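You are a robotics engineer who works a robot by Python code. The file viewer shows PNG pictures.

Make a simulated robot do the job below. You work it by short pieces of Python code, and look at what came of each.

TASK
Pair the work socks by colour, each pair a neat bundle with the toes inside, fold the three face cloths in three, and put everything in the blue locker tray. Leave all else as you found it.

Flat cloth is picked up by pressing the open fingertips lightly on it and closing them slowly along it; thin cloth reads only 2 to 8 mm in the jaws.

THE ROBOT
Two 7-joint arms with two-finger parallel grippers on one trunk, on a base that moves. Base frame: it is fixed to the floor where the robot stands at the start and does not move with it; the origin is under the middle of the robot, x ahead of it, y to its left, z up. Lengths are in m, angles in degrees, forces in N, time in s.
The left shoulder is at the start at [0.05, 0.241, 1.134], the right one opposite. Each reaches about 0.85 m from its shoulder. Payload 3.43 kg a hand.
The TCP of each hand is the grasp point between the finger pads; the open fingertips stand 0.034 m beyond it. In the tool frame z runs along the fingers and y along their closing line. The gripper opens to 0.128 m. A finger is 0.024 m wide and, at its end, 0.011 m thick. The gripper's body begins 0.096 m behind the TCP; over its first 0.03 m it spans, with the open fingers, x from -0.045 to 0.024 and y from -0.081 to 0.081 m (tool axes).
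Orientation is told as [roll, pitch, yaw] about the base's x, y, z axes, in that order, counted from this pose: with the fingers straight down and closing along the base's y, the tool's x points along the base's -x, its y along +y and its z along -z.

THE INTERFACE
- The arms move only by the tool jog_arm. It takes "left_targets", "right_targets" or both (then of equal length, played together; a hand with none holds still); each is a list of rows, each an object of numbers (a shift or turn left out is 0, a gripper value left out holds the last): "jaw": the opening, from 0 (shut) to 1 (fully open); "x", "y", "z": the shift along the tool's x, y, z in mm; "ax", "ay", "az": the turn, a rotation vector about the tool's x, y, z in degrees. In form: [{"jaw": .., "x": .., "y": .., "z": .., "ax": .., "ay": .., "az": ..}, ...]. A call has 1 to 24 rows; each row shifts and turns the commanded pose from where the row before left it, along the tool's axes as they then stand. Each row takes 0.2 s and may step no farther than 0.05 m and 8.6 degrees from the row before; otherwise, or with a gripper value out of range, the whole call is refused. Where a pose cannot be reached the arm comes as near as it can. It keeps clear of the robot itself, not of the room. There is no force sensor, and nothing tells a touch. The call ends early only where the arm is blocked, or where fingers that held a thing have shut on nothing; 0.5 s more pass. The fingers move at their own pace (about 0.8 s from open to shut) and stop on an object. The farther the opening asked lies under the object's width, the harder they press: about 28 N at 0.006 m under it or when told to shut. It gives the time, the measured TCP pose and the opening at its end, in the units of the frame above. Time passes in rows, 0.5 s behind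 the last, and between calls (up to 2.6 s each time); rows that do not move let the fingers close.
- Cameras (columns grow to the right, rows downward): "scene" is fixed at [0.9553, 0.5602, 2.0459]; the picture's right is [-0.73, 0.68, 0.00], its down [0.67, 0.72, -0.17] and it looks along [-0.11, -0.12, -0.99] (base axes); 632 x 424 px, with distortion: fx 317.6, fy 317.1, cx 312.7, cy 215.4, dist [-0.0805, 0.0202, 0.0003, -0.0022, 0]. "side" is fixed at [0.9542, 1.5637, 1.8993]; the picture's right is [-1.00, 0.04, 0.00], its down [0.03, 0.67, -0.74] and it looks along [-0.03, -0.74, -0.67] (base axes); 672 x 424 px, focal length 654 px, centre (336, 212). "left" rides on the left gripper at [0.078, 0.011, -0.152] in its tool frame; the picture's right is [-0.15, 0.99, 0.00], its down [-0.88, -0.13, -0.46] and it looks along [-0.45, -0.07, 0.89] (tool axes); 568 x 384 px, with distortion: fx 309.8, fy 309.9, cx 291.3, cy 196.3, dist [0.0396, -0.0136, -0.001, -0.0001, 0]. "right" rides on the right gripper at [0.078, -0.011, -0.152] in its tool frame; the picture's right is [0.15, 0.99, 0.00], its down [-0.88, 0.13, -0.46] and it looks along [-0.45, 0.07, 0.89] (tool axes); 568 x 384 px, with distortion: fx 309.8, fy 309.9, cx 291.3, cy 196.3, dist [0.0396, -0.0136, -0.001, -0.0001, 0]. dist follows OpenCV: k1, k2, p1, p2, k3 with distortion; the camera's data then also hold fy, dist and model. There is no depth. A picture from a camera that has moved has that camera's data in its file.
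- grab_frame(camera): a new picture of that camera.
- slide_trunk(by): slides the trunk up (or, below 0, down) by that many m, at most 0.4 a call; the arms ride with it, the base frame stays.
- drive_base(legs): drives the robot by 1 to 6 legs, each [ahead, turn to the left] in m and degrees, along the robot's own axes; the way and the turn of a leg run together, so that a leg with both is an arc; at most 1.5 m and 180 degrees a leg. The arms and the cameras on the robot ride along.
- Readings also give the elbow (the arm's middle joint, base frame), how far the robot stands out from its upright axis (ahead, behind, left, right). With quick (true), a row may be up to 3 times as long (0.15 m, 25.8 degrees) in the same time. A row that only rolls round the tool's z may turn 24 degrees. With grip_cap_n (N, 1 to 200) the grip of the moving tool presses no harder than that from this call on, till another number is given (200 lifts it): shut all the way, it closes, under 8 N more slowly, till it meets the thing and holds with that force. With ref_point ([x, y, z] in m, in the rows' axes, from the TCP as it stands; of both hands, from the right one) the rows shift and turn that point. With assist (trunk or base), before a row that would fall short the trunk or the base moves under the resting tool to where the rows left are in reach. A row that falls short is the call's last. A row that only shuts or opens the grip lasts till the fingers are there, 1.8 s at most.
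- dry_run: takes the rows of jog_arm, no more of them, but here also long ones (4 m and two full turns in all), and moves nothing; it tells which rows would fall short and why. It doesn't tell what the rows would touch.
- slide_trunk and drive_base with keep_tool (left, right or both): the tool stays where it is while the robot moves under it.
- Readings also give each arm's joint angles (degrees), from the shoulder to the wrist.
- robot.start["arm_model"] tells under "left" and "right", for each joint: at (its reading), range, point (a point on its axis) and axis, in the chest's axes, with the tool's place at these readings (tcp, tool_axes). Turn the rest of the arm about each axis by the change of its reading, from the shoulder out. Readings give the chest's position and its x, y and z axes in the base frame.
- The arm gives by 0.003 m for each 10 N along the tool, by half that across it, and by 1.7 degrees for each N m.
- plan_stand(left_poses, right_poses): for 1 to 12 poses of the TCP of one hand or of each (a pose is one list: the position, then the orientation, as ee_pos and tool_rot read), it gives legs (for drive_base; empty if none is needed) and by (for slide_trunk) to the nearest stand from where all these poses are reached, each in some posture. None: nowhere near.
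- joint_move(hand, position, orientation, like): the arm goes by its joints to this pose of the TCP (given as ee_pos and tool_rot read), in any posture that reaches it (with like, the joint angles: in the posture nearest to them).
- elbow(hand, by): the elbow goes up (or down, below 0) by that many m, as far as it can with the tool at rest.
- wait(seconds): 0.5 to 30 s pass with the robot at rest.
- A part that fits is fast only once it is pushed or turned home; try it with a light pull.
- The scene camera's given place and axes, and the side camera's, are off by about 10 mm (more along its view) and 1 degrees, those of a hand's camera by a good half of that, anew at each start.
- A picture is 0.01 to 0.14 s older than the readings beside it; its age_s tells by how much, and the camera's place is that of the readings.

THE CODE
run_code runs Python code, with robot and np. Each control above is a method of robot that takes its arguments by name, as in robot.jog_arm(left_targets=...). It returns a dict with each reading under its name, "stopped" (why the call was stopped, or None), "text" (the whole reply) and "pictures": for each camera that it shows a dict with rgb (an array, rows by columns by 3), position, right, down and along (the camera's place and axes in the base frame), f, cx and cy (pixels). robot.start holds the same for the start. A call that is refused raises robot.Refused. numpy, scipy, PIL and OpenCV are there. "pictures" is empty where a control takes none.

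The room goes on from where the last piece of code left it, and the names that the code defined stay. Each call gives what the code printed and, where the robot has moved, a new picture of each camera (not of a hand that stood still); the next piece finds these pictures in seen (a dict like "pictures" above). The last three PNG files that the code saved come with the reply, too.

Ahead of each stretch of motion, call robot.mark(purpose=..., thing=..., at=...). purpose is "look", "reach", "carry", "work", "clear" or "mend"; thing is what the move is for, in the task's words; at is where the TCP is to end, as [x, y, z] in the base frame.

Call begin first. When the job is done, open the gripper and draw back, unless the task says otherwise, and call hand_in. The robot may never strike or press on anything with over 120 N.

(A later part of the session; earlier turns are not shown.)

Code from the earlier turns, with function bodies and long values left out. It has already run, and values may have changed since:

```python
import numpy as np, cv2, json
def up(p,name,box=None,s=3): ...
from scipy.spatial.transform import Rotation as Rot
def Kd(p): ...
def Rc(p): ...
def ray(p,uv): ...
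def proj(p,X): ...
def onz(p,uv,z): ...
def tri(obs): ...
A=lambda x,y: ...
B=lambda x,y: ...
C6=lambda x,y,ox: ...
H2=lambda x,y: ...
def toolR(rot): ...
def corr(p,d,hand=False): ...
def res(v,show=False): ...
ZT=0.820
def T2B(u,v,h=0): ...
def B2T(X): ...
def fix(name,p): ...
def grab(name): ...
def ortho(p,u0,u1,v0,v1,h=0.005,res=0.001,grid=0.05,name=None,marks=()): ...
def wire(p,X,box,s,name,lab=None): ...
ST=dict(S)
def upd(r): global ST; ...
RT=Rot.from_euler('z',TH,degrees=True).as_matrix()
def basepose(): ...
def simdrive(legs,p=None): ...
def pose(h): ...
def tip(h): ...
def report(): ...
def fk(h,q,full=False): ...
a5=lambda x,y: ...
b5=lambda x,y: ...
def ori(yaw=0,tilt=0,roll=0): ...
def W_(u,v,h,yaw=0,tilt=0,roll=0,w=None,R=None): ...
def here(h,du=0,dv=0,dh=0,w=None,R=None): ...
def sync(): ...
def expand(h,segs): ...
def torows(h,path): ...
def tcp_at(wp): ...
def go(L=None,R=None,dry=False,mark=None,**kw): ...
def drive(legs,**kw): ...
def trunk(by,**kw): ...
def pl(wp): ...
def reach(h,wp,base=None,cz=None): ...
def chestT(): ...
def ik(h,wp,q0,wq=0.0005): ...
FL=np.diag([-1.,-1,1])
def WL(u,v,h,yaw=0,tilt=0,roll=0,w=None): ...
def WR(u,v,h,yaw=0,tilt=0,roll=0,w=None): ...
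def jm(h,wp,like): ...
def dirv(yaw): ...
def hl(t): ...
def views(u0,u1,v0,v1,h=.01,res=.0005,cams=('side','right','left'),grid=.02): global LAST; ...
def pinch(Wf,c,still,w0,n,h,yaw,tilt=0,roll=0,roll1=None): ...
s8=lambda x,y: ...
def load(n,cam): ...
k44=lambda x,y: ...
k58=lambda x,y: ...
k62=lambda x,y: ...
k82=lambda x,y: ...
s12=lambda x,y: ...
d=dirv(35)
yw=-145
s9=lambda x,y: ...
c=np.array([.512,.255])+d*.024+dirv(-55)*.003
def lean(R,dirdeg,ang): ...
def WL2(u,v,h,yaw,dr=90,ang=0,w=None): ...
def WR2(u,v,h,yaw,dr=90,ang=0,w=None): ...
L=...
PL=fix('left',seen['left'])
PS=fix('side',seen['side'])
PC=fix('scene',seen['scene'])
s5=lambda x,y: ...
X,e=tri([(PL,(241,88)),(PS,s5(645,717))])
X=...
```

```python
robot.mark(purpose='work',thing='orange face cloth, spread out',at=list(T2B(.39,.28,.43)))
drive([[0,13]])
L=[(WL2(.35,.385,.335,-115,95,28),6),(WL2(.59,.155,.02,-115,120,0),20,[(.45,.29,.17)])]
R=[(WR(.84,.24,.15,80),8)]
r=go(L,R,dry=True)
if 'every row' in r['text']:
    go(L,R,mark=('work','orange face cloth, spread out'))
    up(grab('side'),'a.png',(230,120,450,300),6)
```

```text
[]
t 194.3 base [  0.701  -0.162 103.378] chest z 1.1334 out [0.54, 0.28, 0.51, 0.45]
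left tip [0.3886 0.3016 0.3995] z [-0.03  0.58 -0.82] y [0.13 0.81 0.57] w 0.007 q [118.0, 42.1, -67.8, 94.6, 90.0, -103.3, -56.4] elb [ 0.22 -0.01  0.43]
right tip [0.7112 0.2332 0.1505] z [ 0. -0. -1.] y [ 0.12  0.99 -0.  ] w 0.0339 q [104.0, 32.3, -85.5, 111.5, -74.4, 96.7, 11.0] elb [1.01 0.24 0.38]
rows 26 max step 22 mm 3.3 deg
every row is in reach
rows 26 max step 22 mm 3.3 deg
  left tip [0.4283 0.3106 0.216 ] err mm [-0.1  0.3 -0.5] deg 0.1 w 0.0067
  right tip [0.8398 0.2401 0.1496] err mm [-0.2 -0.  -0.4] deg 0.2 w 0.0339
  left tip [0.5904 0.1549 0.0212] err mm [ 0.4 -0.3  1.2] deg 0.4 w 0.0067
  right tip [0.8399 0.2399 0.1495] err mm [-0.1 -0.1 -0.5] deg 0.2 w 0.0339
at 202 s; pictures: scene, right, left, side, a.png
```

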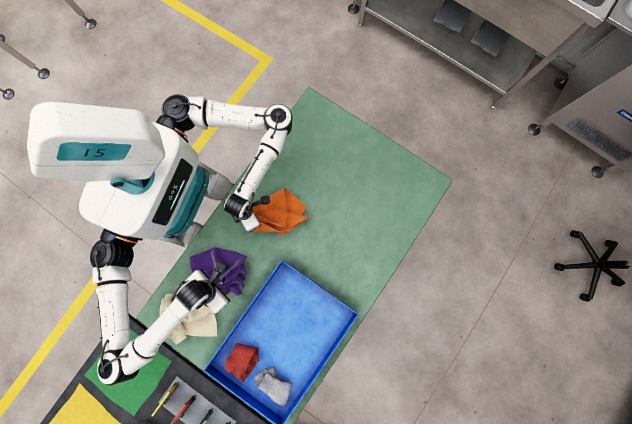

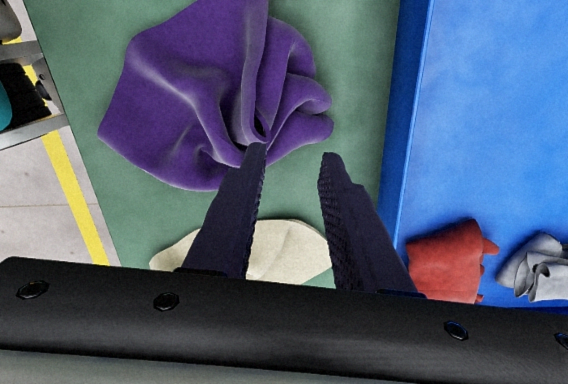

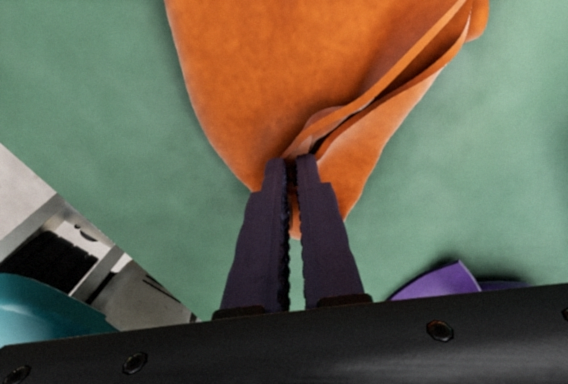

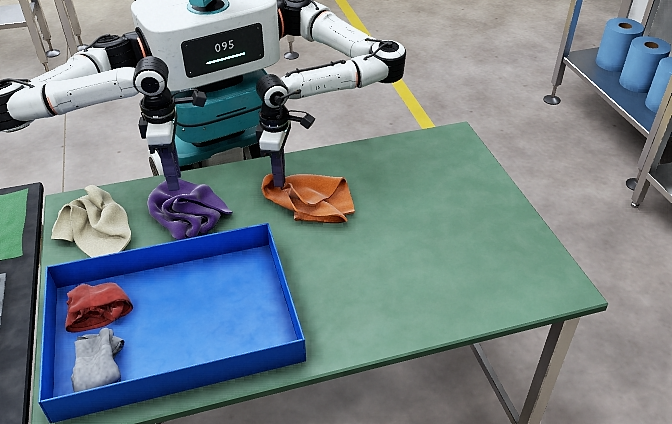

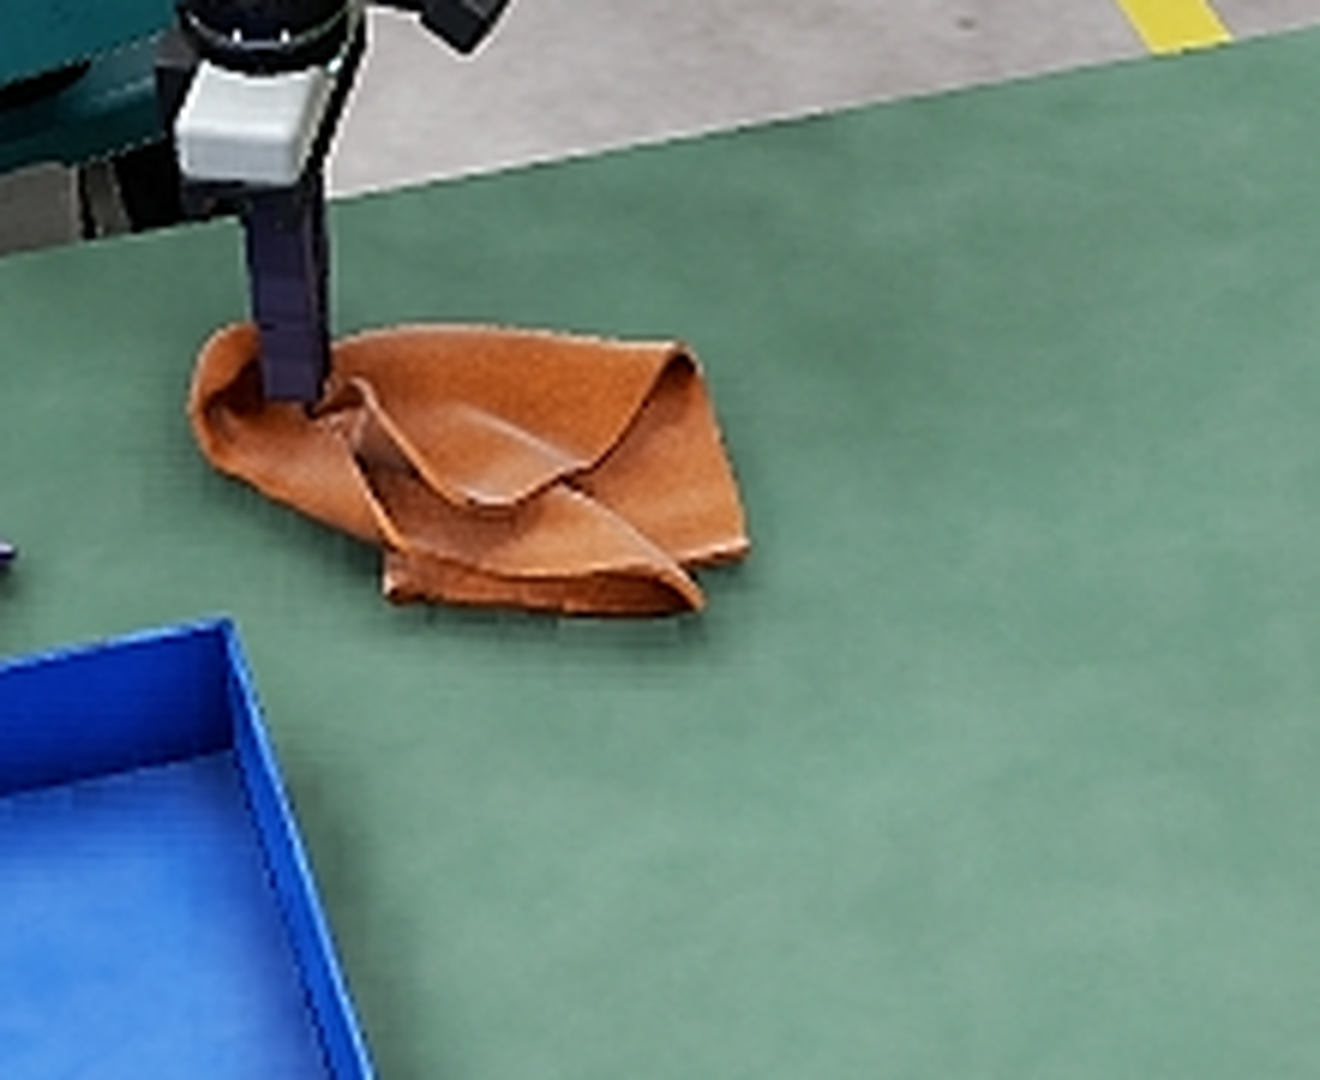

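```python
L=[(WL(.59,.155,.02,-115,w=.05),3),(None,1),(WL(.585,.16,.08,-115),2),(WL(.50,.235,.15,-100,w=.035),5)]
go(L,None,mark=('clear','orange face cloth'))
views(.30,.70,.05,.42,h=.012,res=.0004,cams=('side','left'))
up(LAST['side'],'c.png',(240,150,380,250),10)
```

```text
rows 11 max step 30 mm 3.0 deg
  left tip [0.499  0.2348 0.1501] err mm [-1.1 -0.4  0.1] deg 0.2 w 0.0349
at 210 s; pictures: scene, left, side, a.png, b.png, c.png
```

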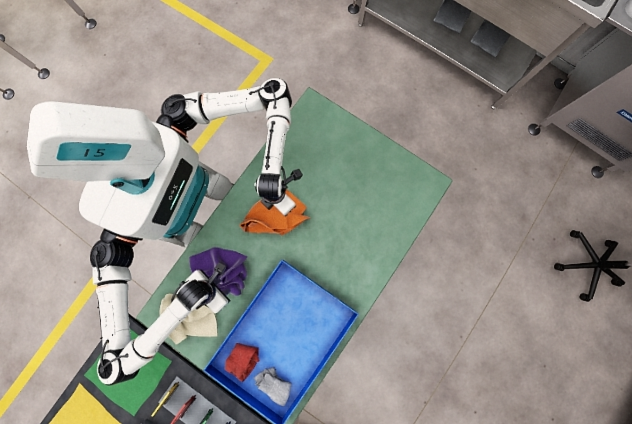

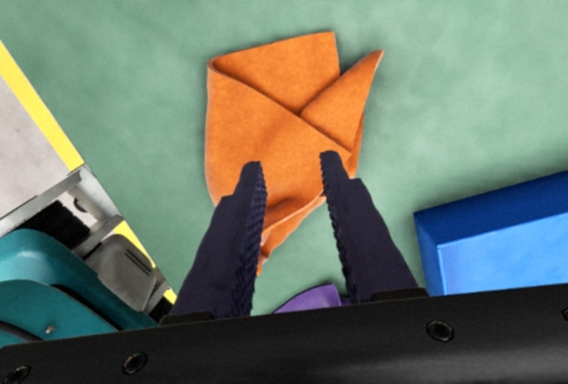

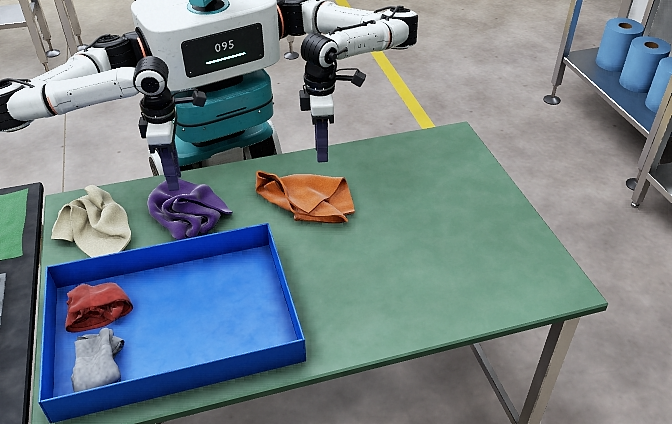

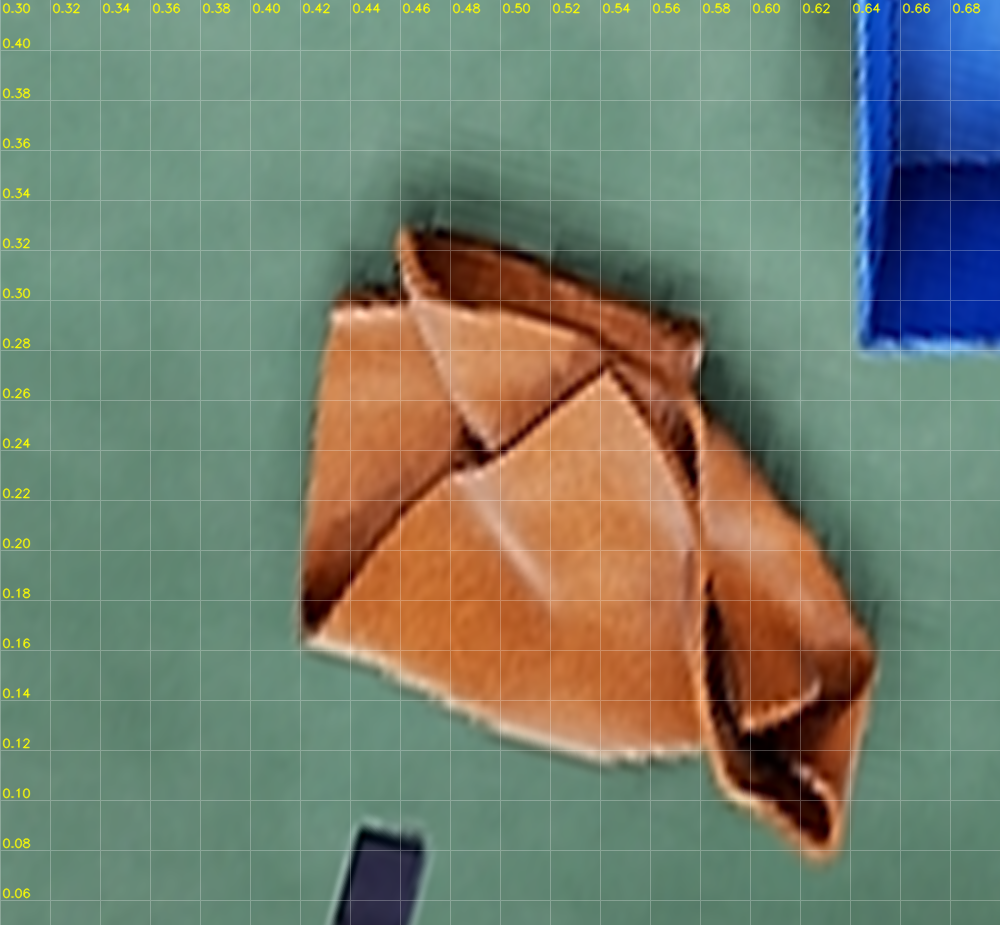

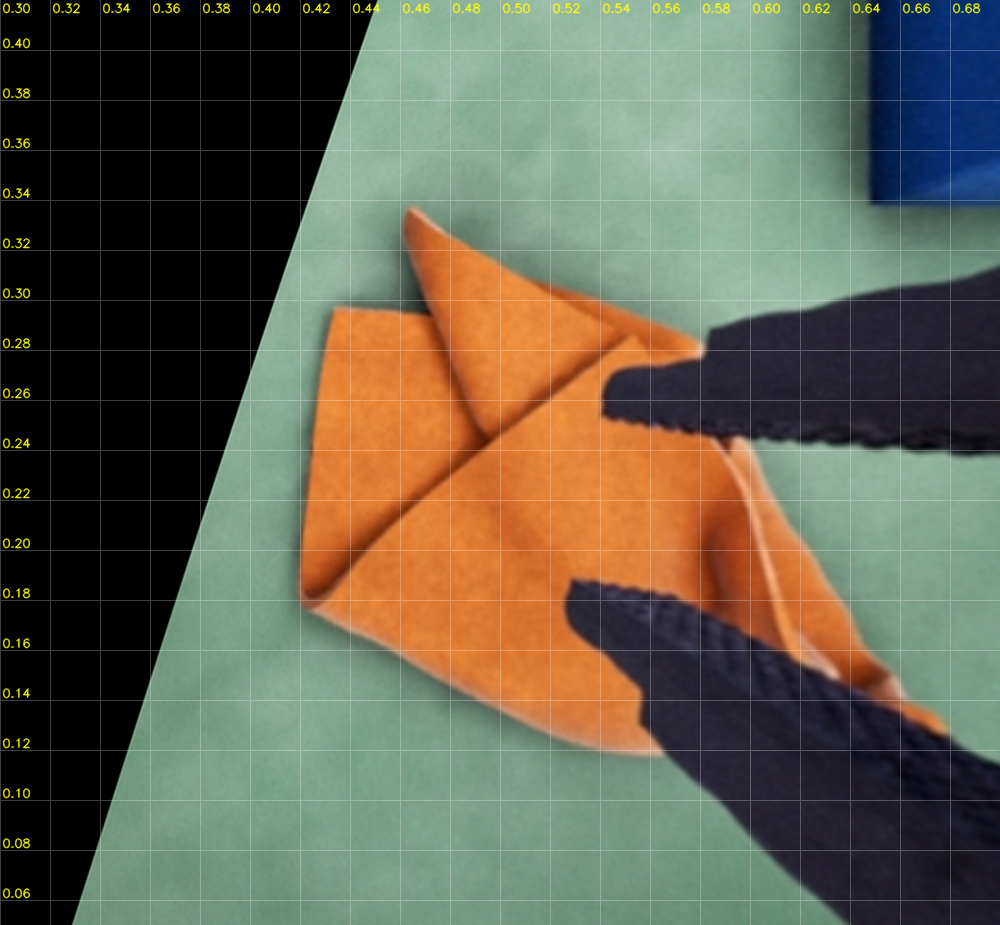

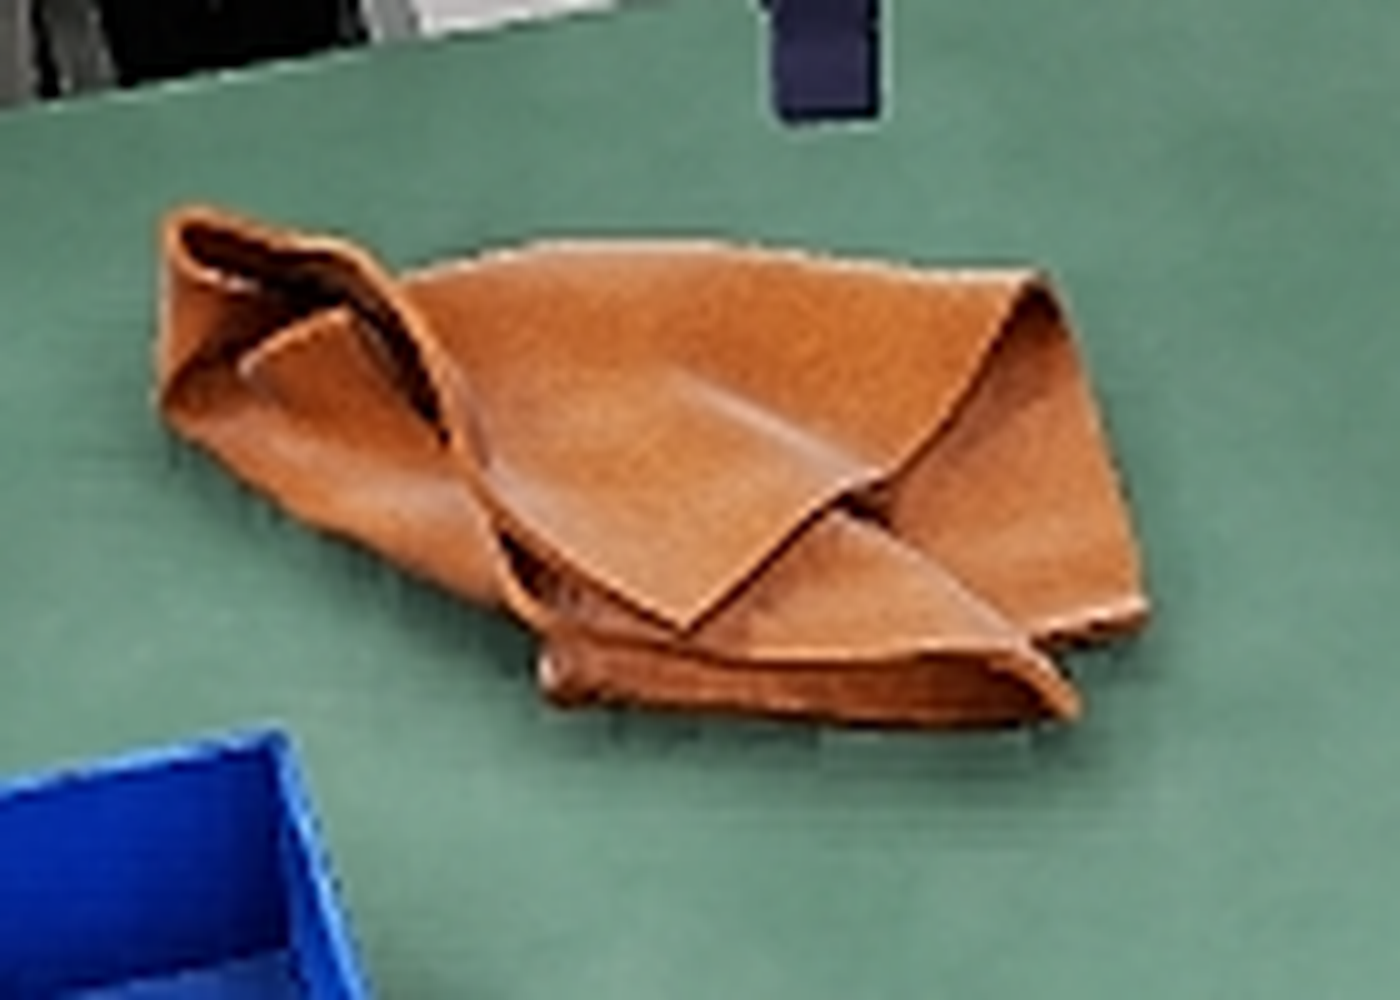

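```python
PL,PS=LAST['left'],LAST['side']
s10=lambda x,y:(240+x/10-.5,150+y/10-.5)
up(PL,'a.png',(290,15,420,175),7)
for nm,a,b in [('C2',(382,50),s10(1078,715)),('C5',(333,31),s10(1148,605)),('C4',(352,153),s10(685,628))]:
    X,e=tri([(PL,a),(PS,b)]); print(nm,B2T(X),e)
for h in(.015,.02,.025,.03,.035):
    X=onz(PS,[s10(985,648)],ZT+h)[0]; print(B2T(X),((proj(PL,X)+.5-[290,15])*7).round())
```

```text
C2 [0.4625 0.3347 0.0188] [array([ 0. , -0.3]), array([-0.1, -0. ])]
C5 [0.4335 0.2967 0.0141] [array([ 0. , -0.5]), array([-0.2, -0. ])]
C4 [0.5467 0.2858 0.0255] [array([ 0.1, -0.6]), array([-0.3, -0.1])]
[0.4758 0.3018 0.015 ] [[420. 435.]]
[0.4774 0.3071 0.02  ] [[468. 437.]]
[0.4789 0.3125 0.025 ] [[517. 439.]]
[0.4804 0.3178 0.03  ] [[568. 441.]]
[0.4819 0.3231 0.035 ] [[620. 443.]]
at 210 s; pictures: a.png
```

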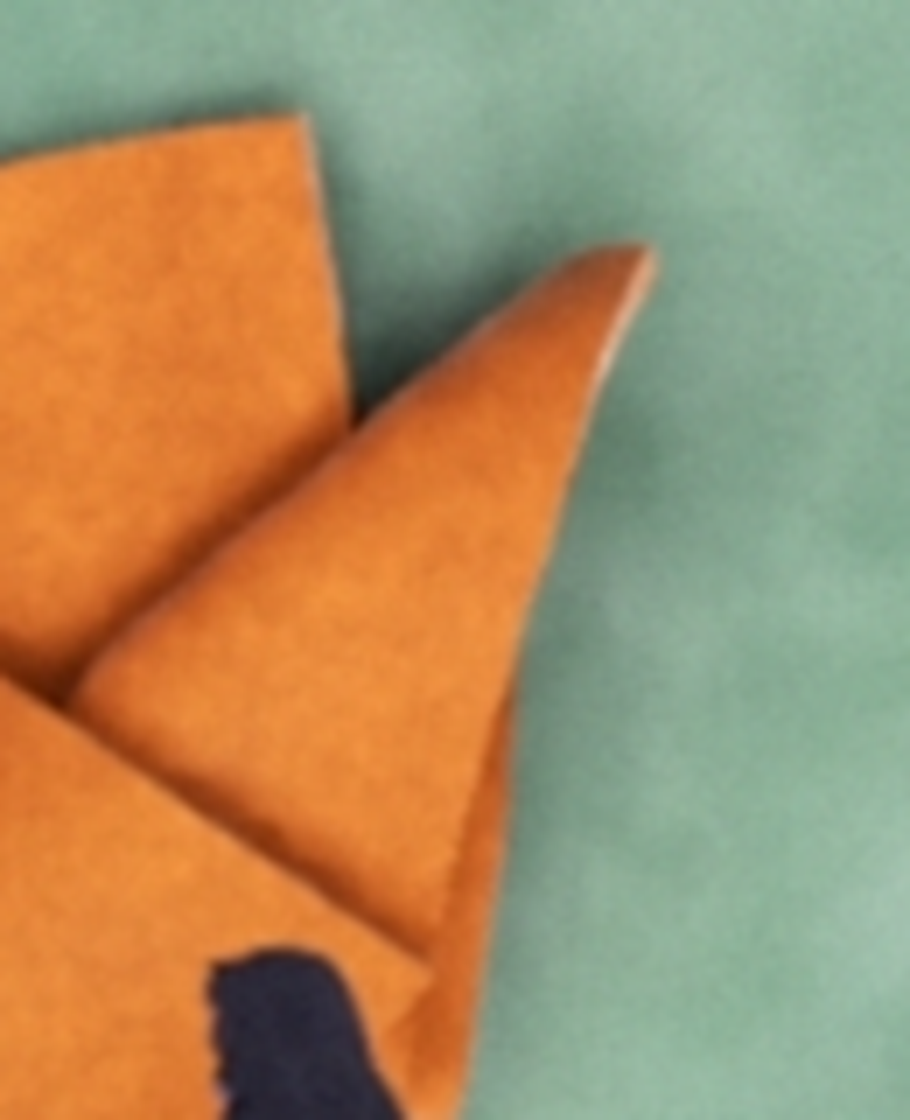

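```python
c=np.array([.473,.324])
R=[(WR(c[0]+.004,c[1]-.004,.06,43,25,w=.04),14,[(.55,.30,.17)]),(WR(*c,.012,43,25),4),(WR(*c,.012,43,25,w=0),5),(None,1)]
L=[(WL(.31,.26,.09,-90),8,[(.36,.25,.15)])]
r=go(L,R,dry=True)
if 'every row' in r['text']:
    go(L,R,mark=('reach','orange face cloth, corner'))
    up(grab('side'),'a.png',(240,140,380,250),9)
```

```text
rows 24 max step 28 mm 3.2 deg
every row is in reach
rows 24 max step 28 mm 3.2 deg
  left tip [0.3094 0.2594 0.0904] err mm [-0.7 -0.6  0.4] deg 0.3 w 0.0349
  right tip [0.4733 0.3236 0.0114] err mm [ 0.3 -0.5 -0.6] deg 0.2 w 0.0032
at 217 s; pictures: scene, right, left, side, a.png
```

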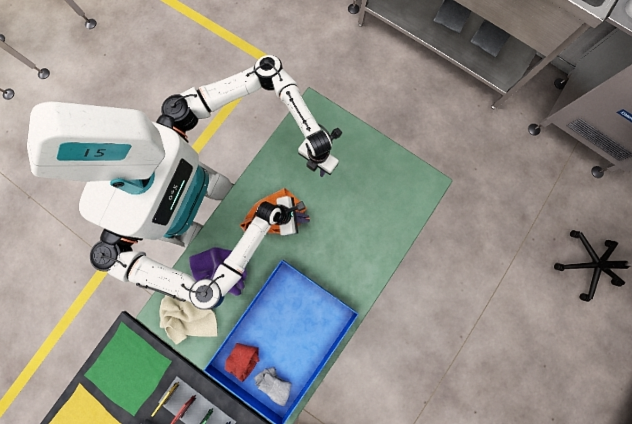

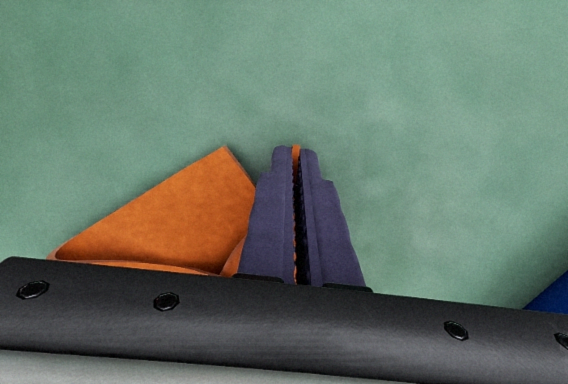

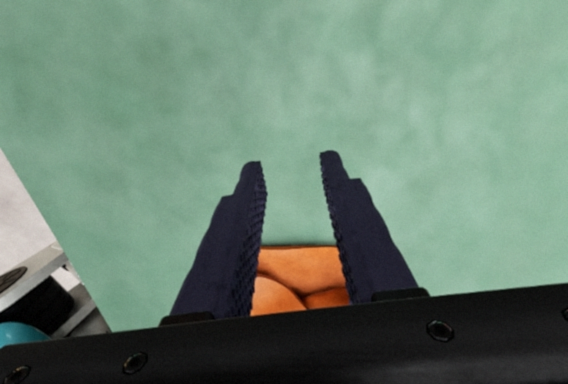

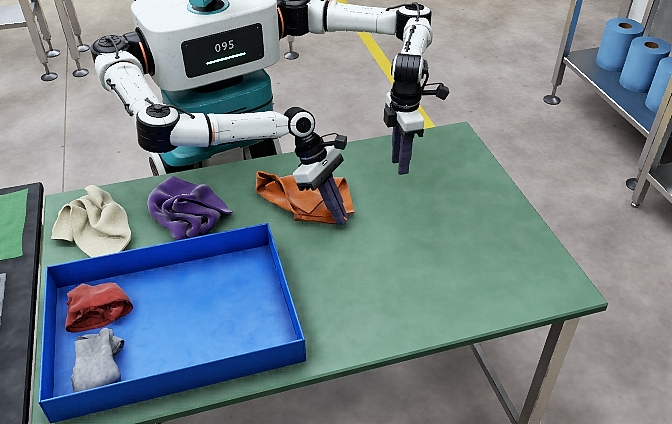

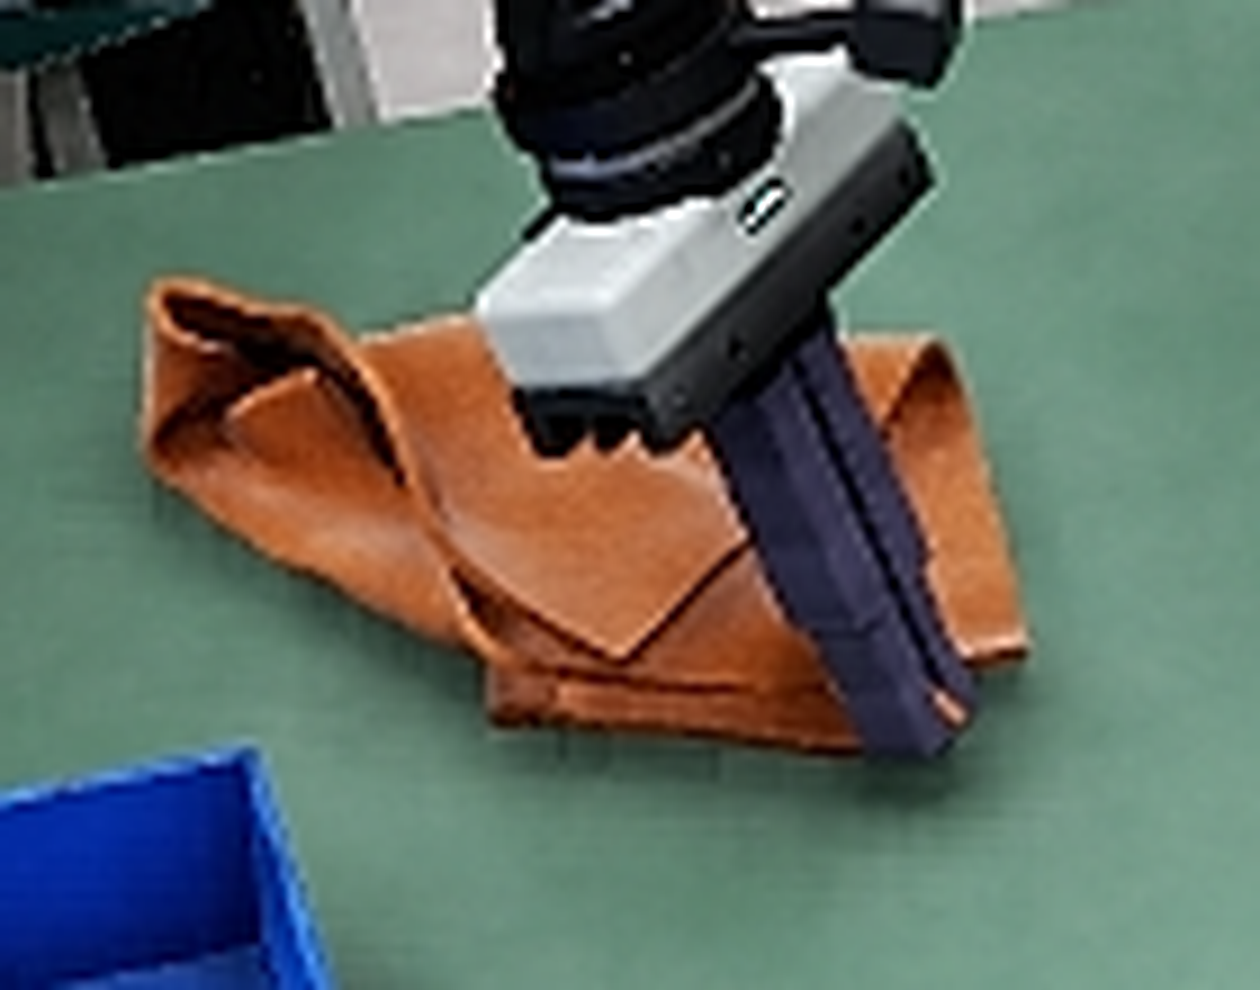

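```python
R=[(WR(.625,.30,.125,88,40),12,[(.49,.325,.11)])]
L=[(None,6),(WL(.44,.285,.07,-90),6)]
r=go(L,R,dry=True)
if 'every row' in r['text']:
    go(L,R,mark=('work','orange face cloth, edge unfolded'))
    up(grab('side'),'c.png',(230,120,390,250),8)
    views(.34,.70,.1,.42,h=.008,res=.0004,cams=('left','right'))
```

```text
rows 12 max step 22 mm 3.9 deg
every row is in reach
rows 12 max step 22 mm 3.9 deg
  left tip [0.4404 0.2842 0.0701] err mm [ 0.2 -0.8  0.1] deg 0.3 w 0.0349
  right tip [0.6253 0.3004 0.1246] err mm [ 0.3  0.3 -0.4] deg 0.2 w 0.0032
at 220 s; pictures: scene, right, left, side, c.png, a.png, b.png
```

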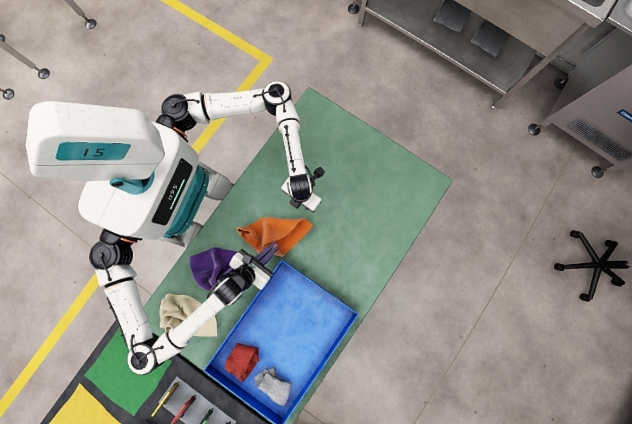

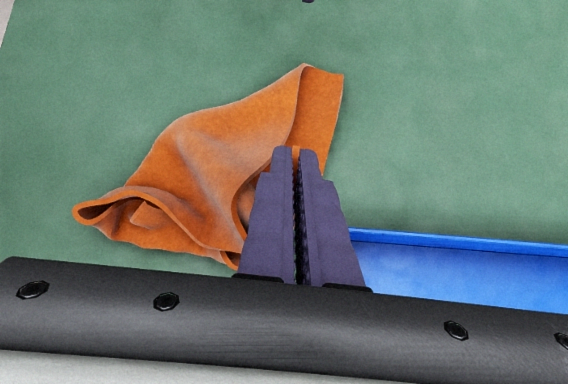

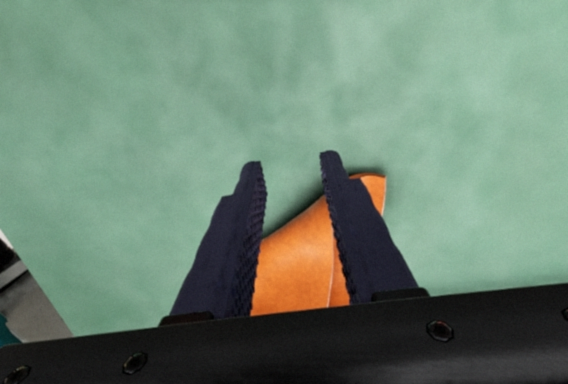

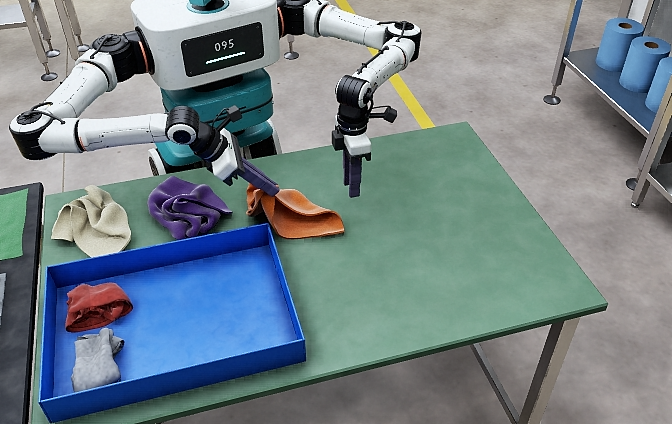

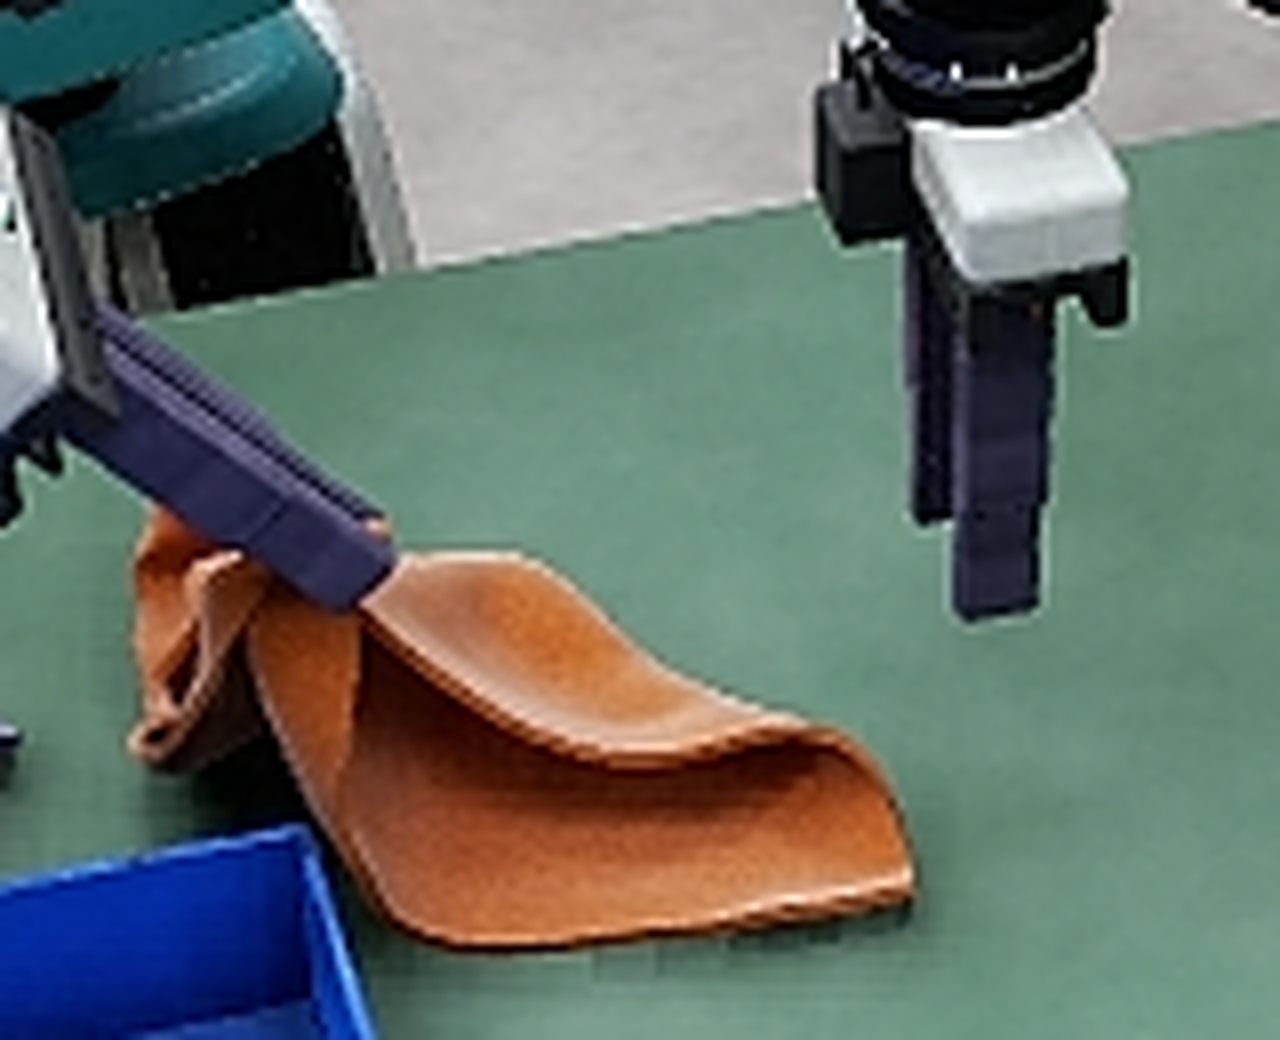

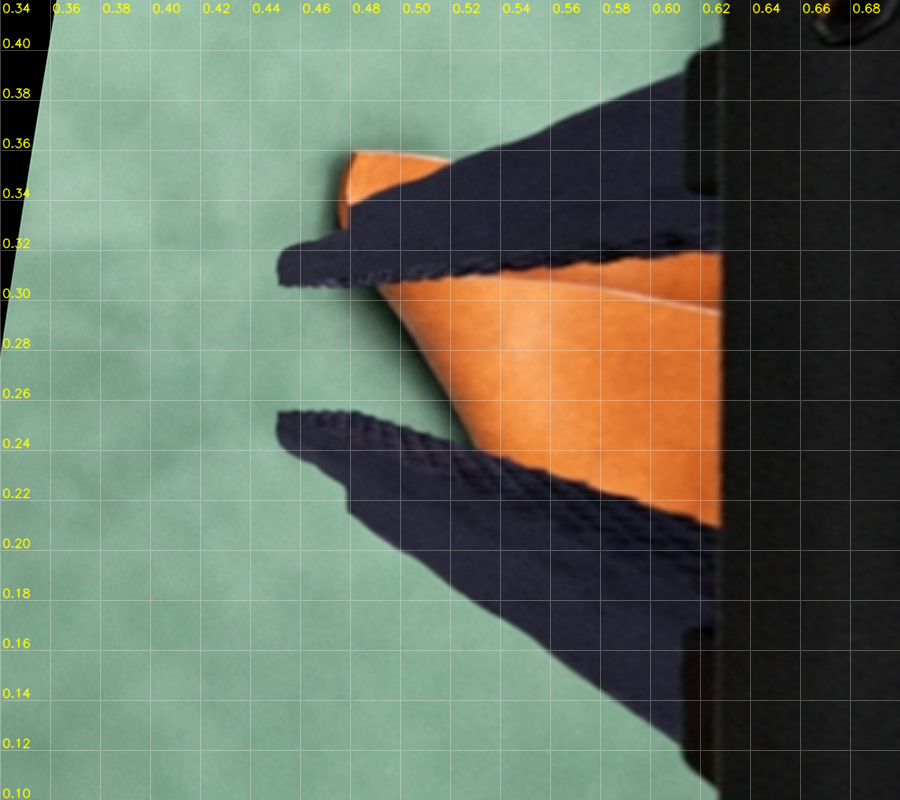

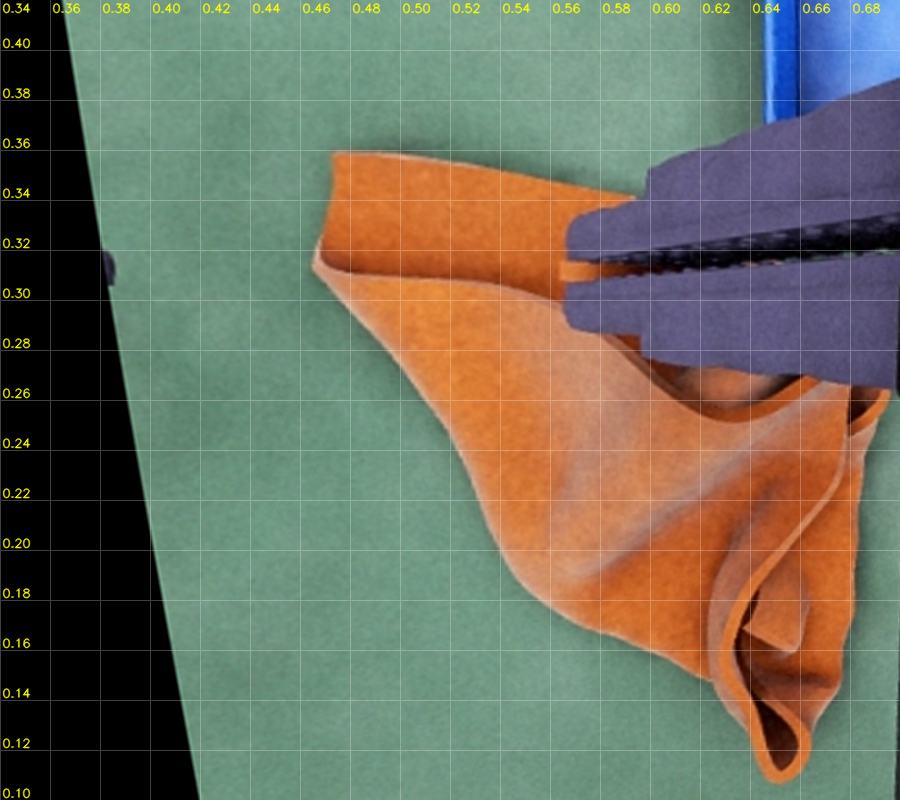

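```python
c=np.array([.493,.3445]); yw=-95
L=[(WL(c[0],c[1]+.003,.04,yw,w=.032),4),(WL(*c,.0005,yw),3)]+pinch(WL,c,+1,.032,6,.0005,yw)
r=go(L,None,dry=True)
if 'every row' in r['text']:
    go(L,None,mark=('reach','orange face cloth, second corner'))
    up(grab('side'),'c.png',(230,120,390,250),8)
```

```text
rows 15 max step 22 mm 1.2 deg
every row is in reach
rows 15 max step 22 mm 1.2 deg
  left tip [0.4922 0.3333 0.0035] err mm [0.3 0.5 3. ] deg 0.3 w 0.0045
at 228 s; pictures: scene, left, side, c.png
```

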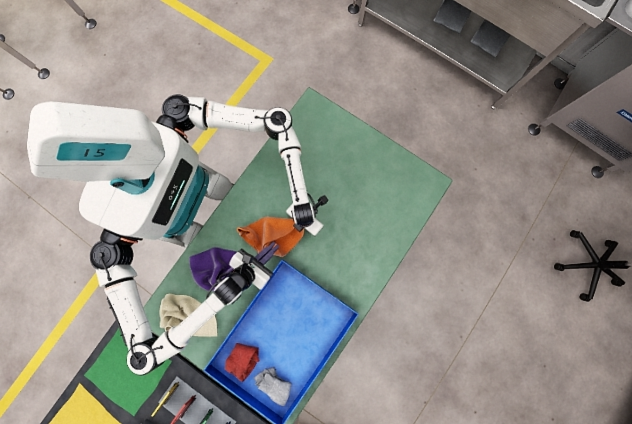

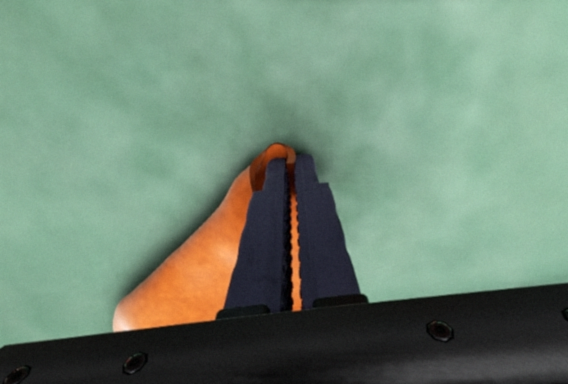

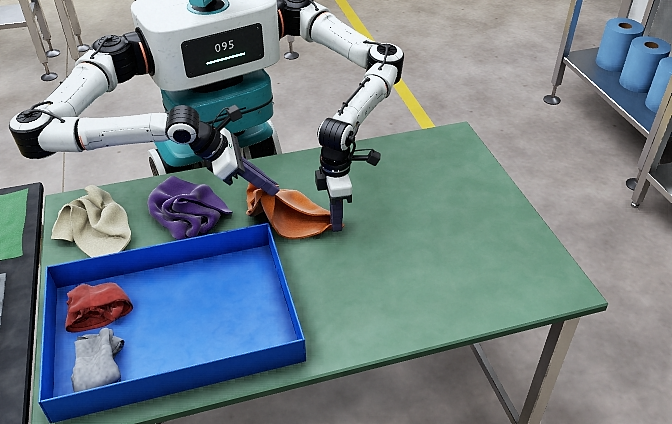

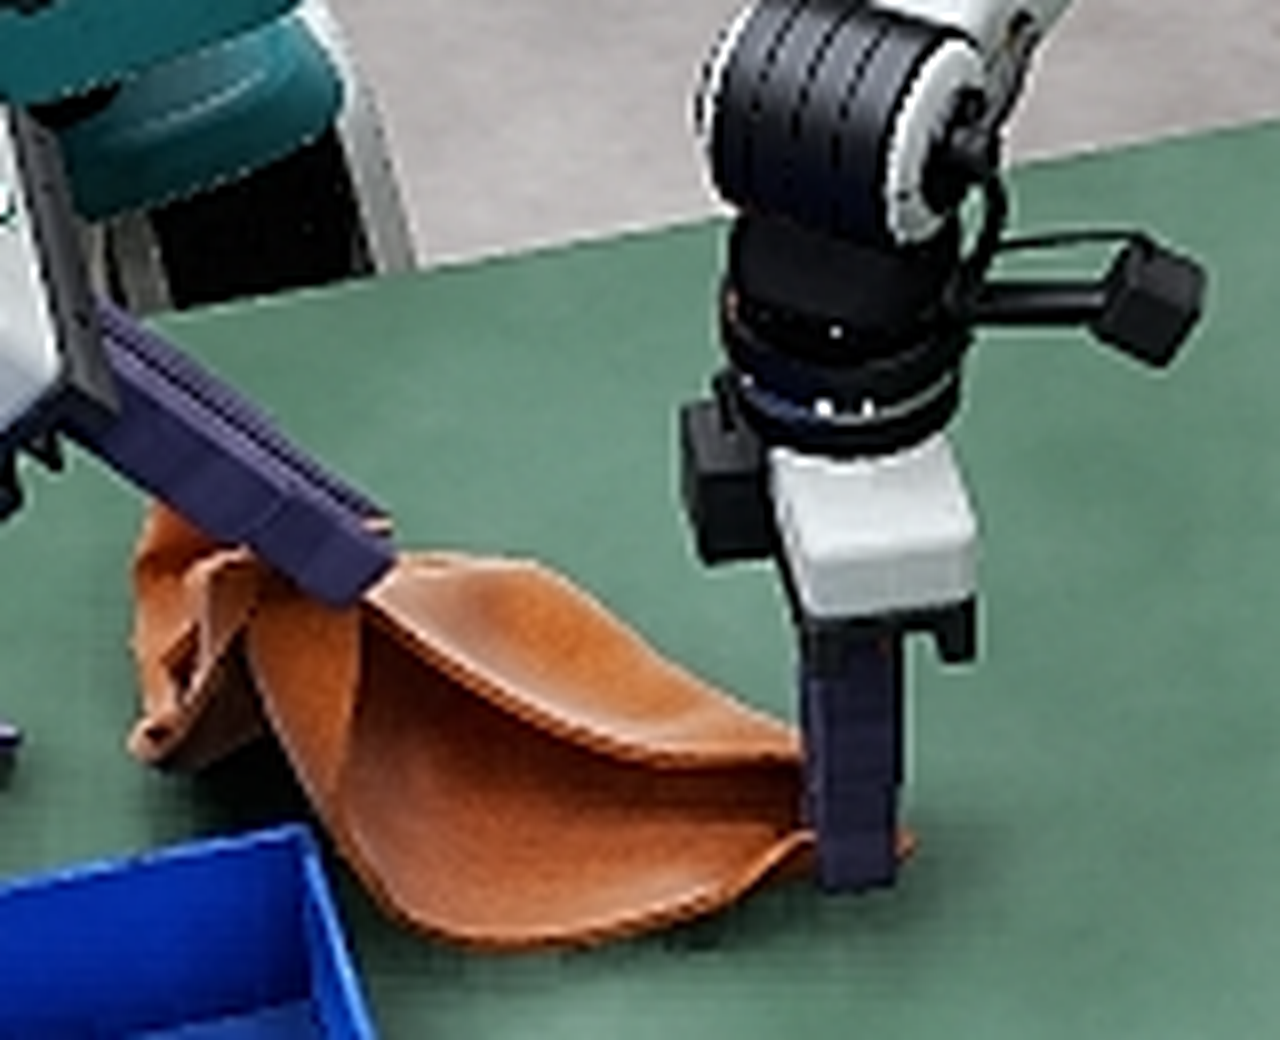

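```python
def WLl(u,v,h,fw=0,tilt=0,yaw=-90,w=None): return W_(u,v,h,w=w,R=lean(ori(yaw,tilt),90,fw))
def WRl(u,v,h,fw=0,tilt=0,yaw=90,w=None): return W_(u,v,h,w=w,R=lean(ori(yaw,tilt)@FL,90,fw))
L=[(WLl(.35,.30,.35,25,8),15,[(.44,.32,.14)])]
R=[(WRl(.59,.30,.35,25,45),15,[(.63,.30,.2)])]
r=go(L,R,dry=True)
if 'every row' in r['text']:
    go(L,R,mark=('work','orange face cloth, hung open'))
    up(grab('side'),'c.png',(230,40,470,260),5)
```

```text
rows 15 max step 25 mm 1.8 deg
every row is in reach
rows 15 max step 25 mm 1.8 deg
  left tip [0.3509 0.2993 0.35  ] err mm [ 0.9 -0.7 -0. ] deg 0.1 w 0.0032
  right tip [0.5896 0.2994 0.35  ] err mm [-0.3 -0.7 -0.2] deg 0.3 w 0.0032
at 232 s; pictures: scene, right, left, side, c.png
```

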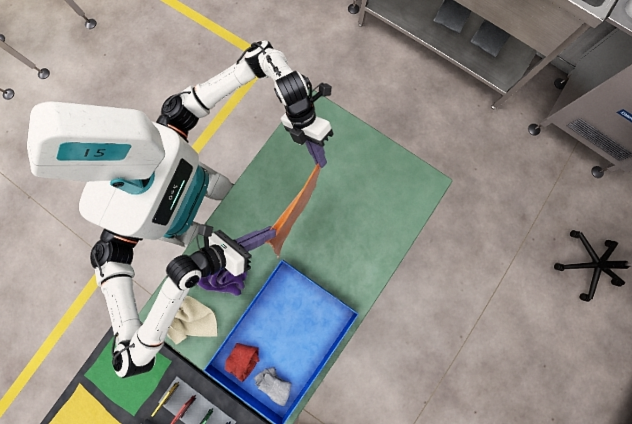

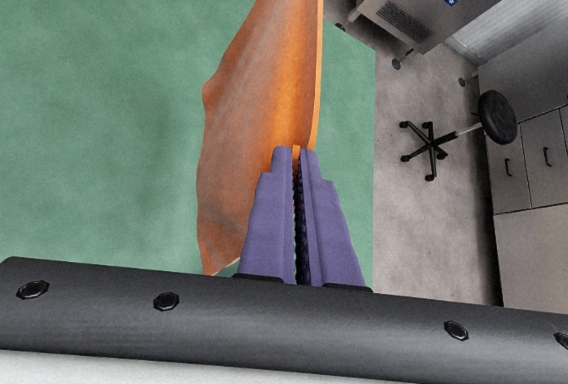

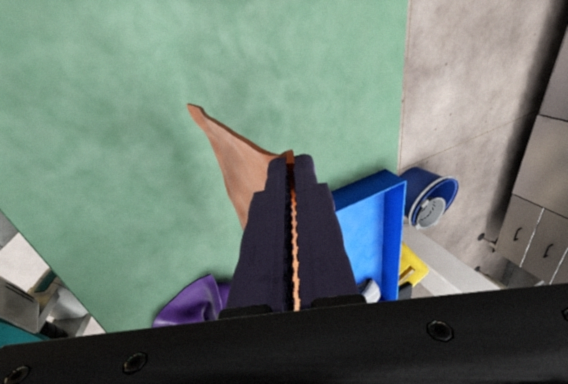

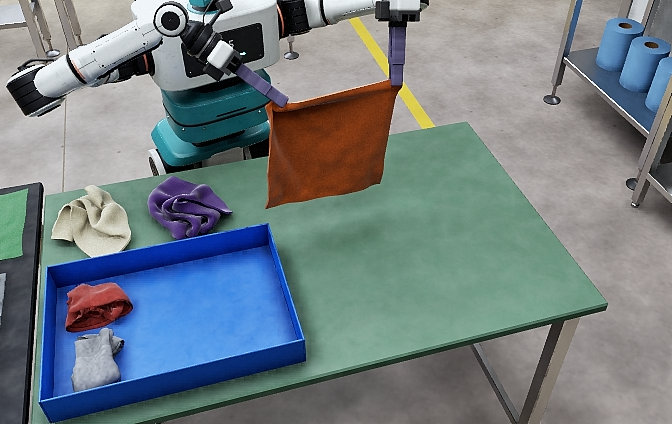

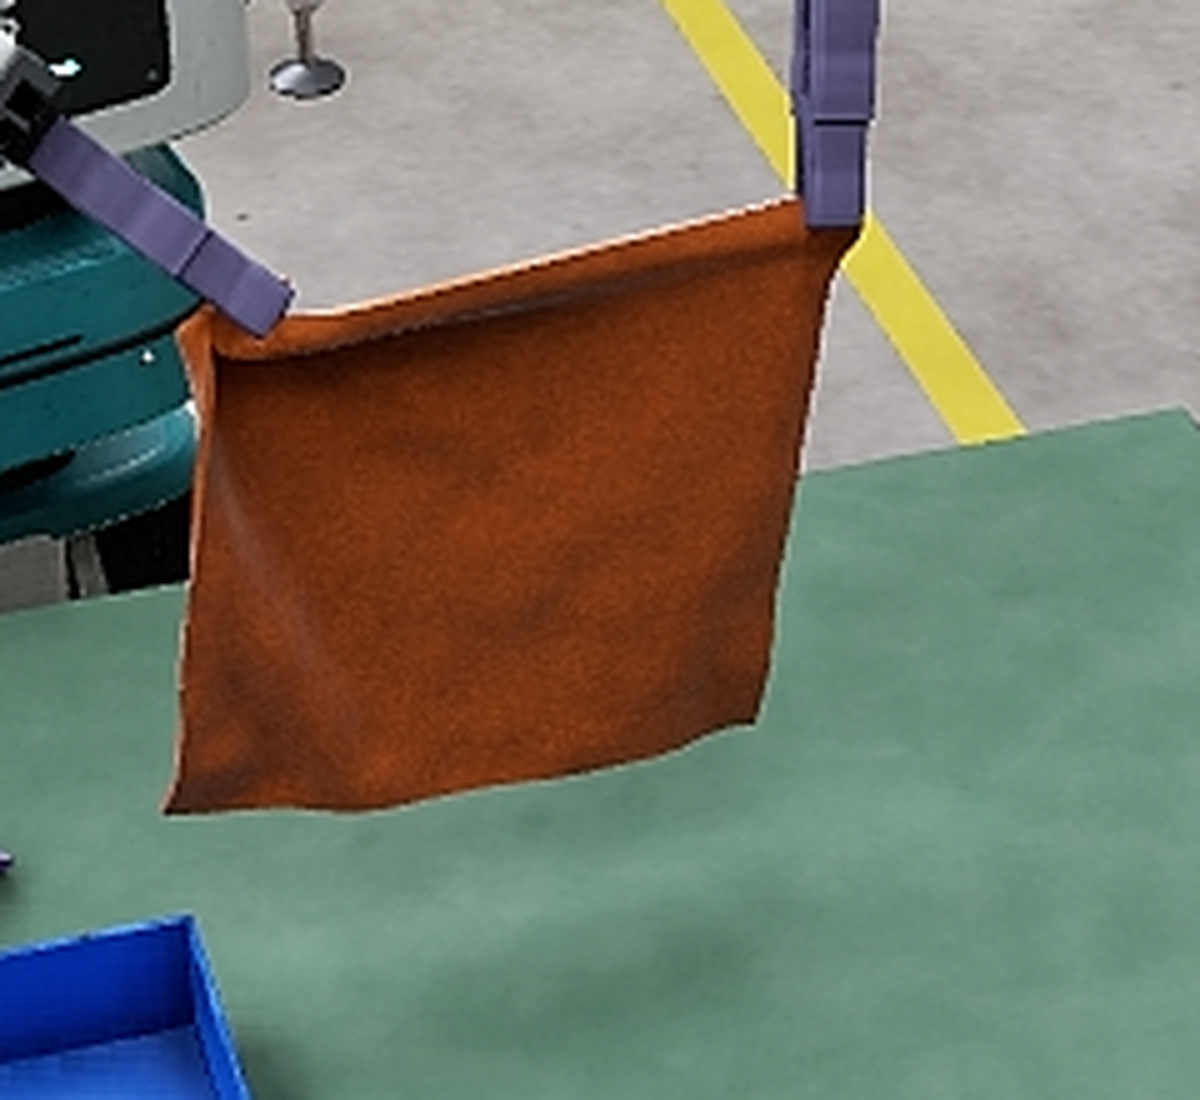

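```python
PL=fix('left',seen['left']); PR=fix('right',seen['right']); PS=fix('side',seen['side'])
s5=lambda x,y:(230+x/5-.5,40+y/5-.5)
Xa,e=tri([(PL,(188,103)),(PS,s5(755,722))]); print(B2T(Xa),e,proj(PR,Xa))
Xb,e=tri([(PR,(206,276)),(PS,s5(163,812))]); print(B2T(Xb),e, np.linalg.norm(Xa-Xb))
report()
```

```text
[0.3646 0.2809 0.0687] [array([ 0.2, -1.2]), array([-0.6, -0.2])] [[204.7713  85.5647]]
[0.6566 0.3228 0.1158] [array([-0.3,  1.2]), array([ 0.7, -0.1])] 0.2987737583283194
t 231.4 base [  0.701  -0.162 103.378] chest z 1.1336 out [0.54, 0.28, 0.53, 0.5]
left tip [0.3509 0.2993 0.35  ] z [ 0.14  0.42 -0.9 ] y [0.   0.91 0.42] w 0.0032 q [110.8, 47.0, -66.5, 86.3, 97.8, -103.2, -60.9] elb [ 0.2  -0.02  0.4 ]
right tip [0.5896 0.2994 0.35  ] z [-0.71  0.3  -0.64] y [0.   0.91 0.42] w 0.0032 q [111.0, 41.5, -73.5, 112.2, -83.0, 64.5, -8.0] elb [1.06 0.21 0.41]
at 232 s; pictures: none, as the robot has not moved
```

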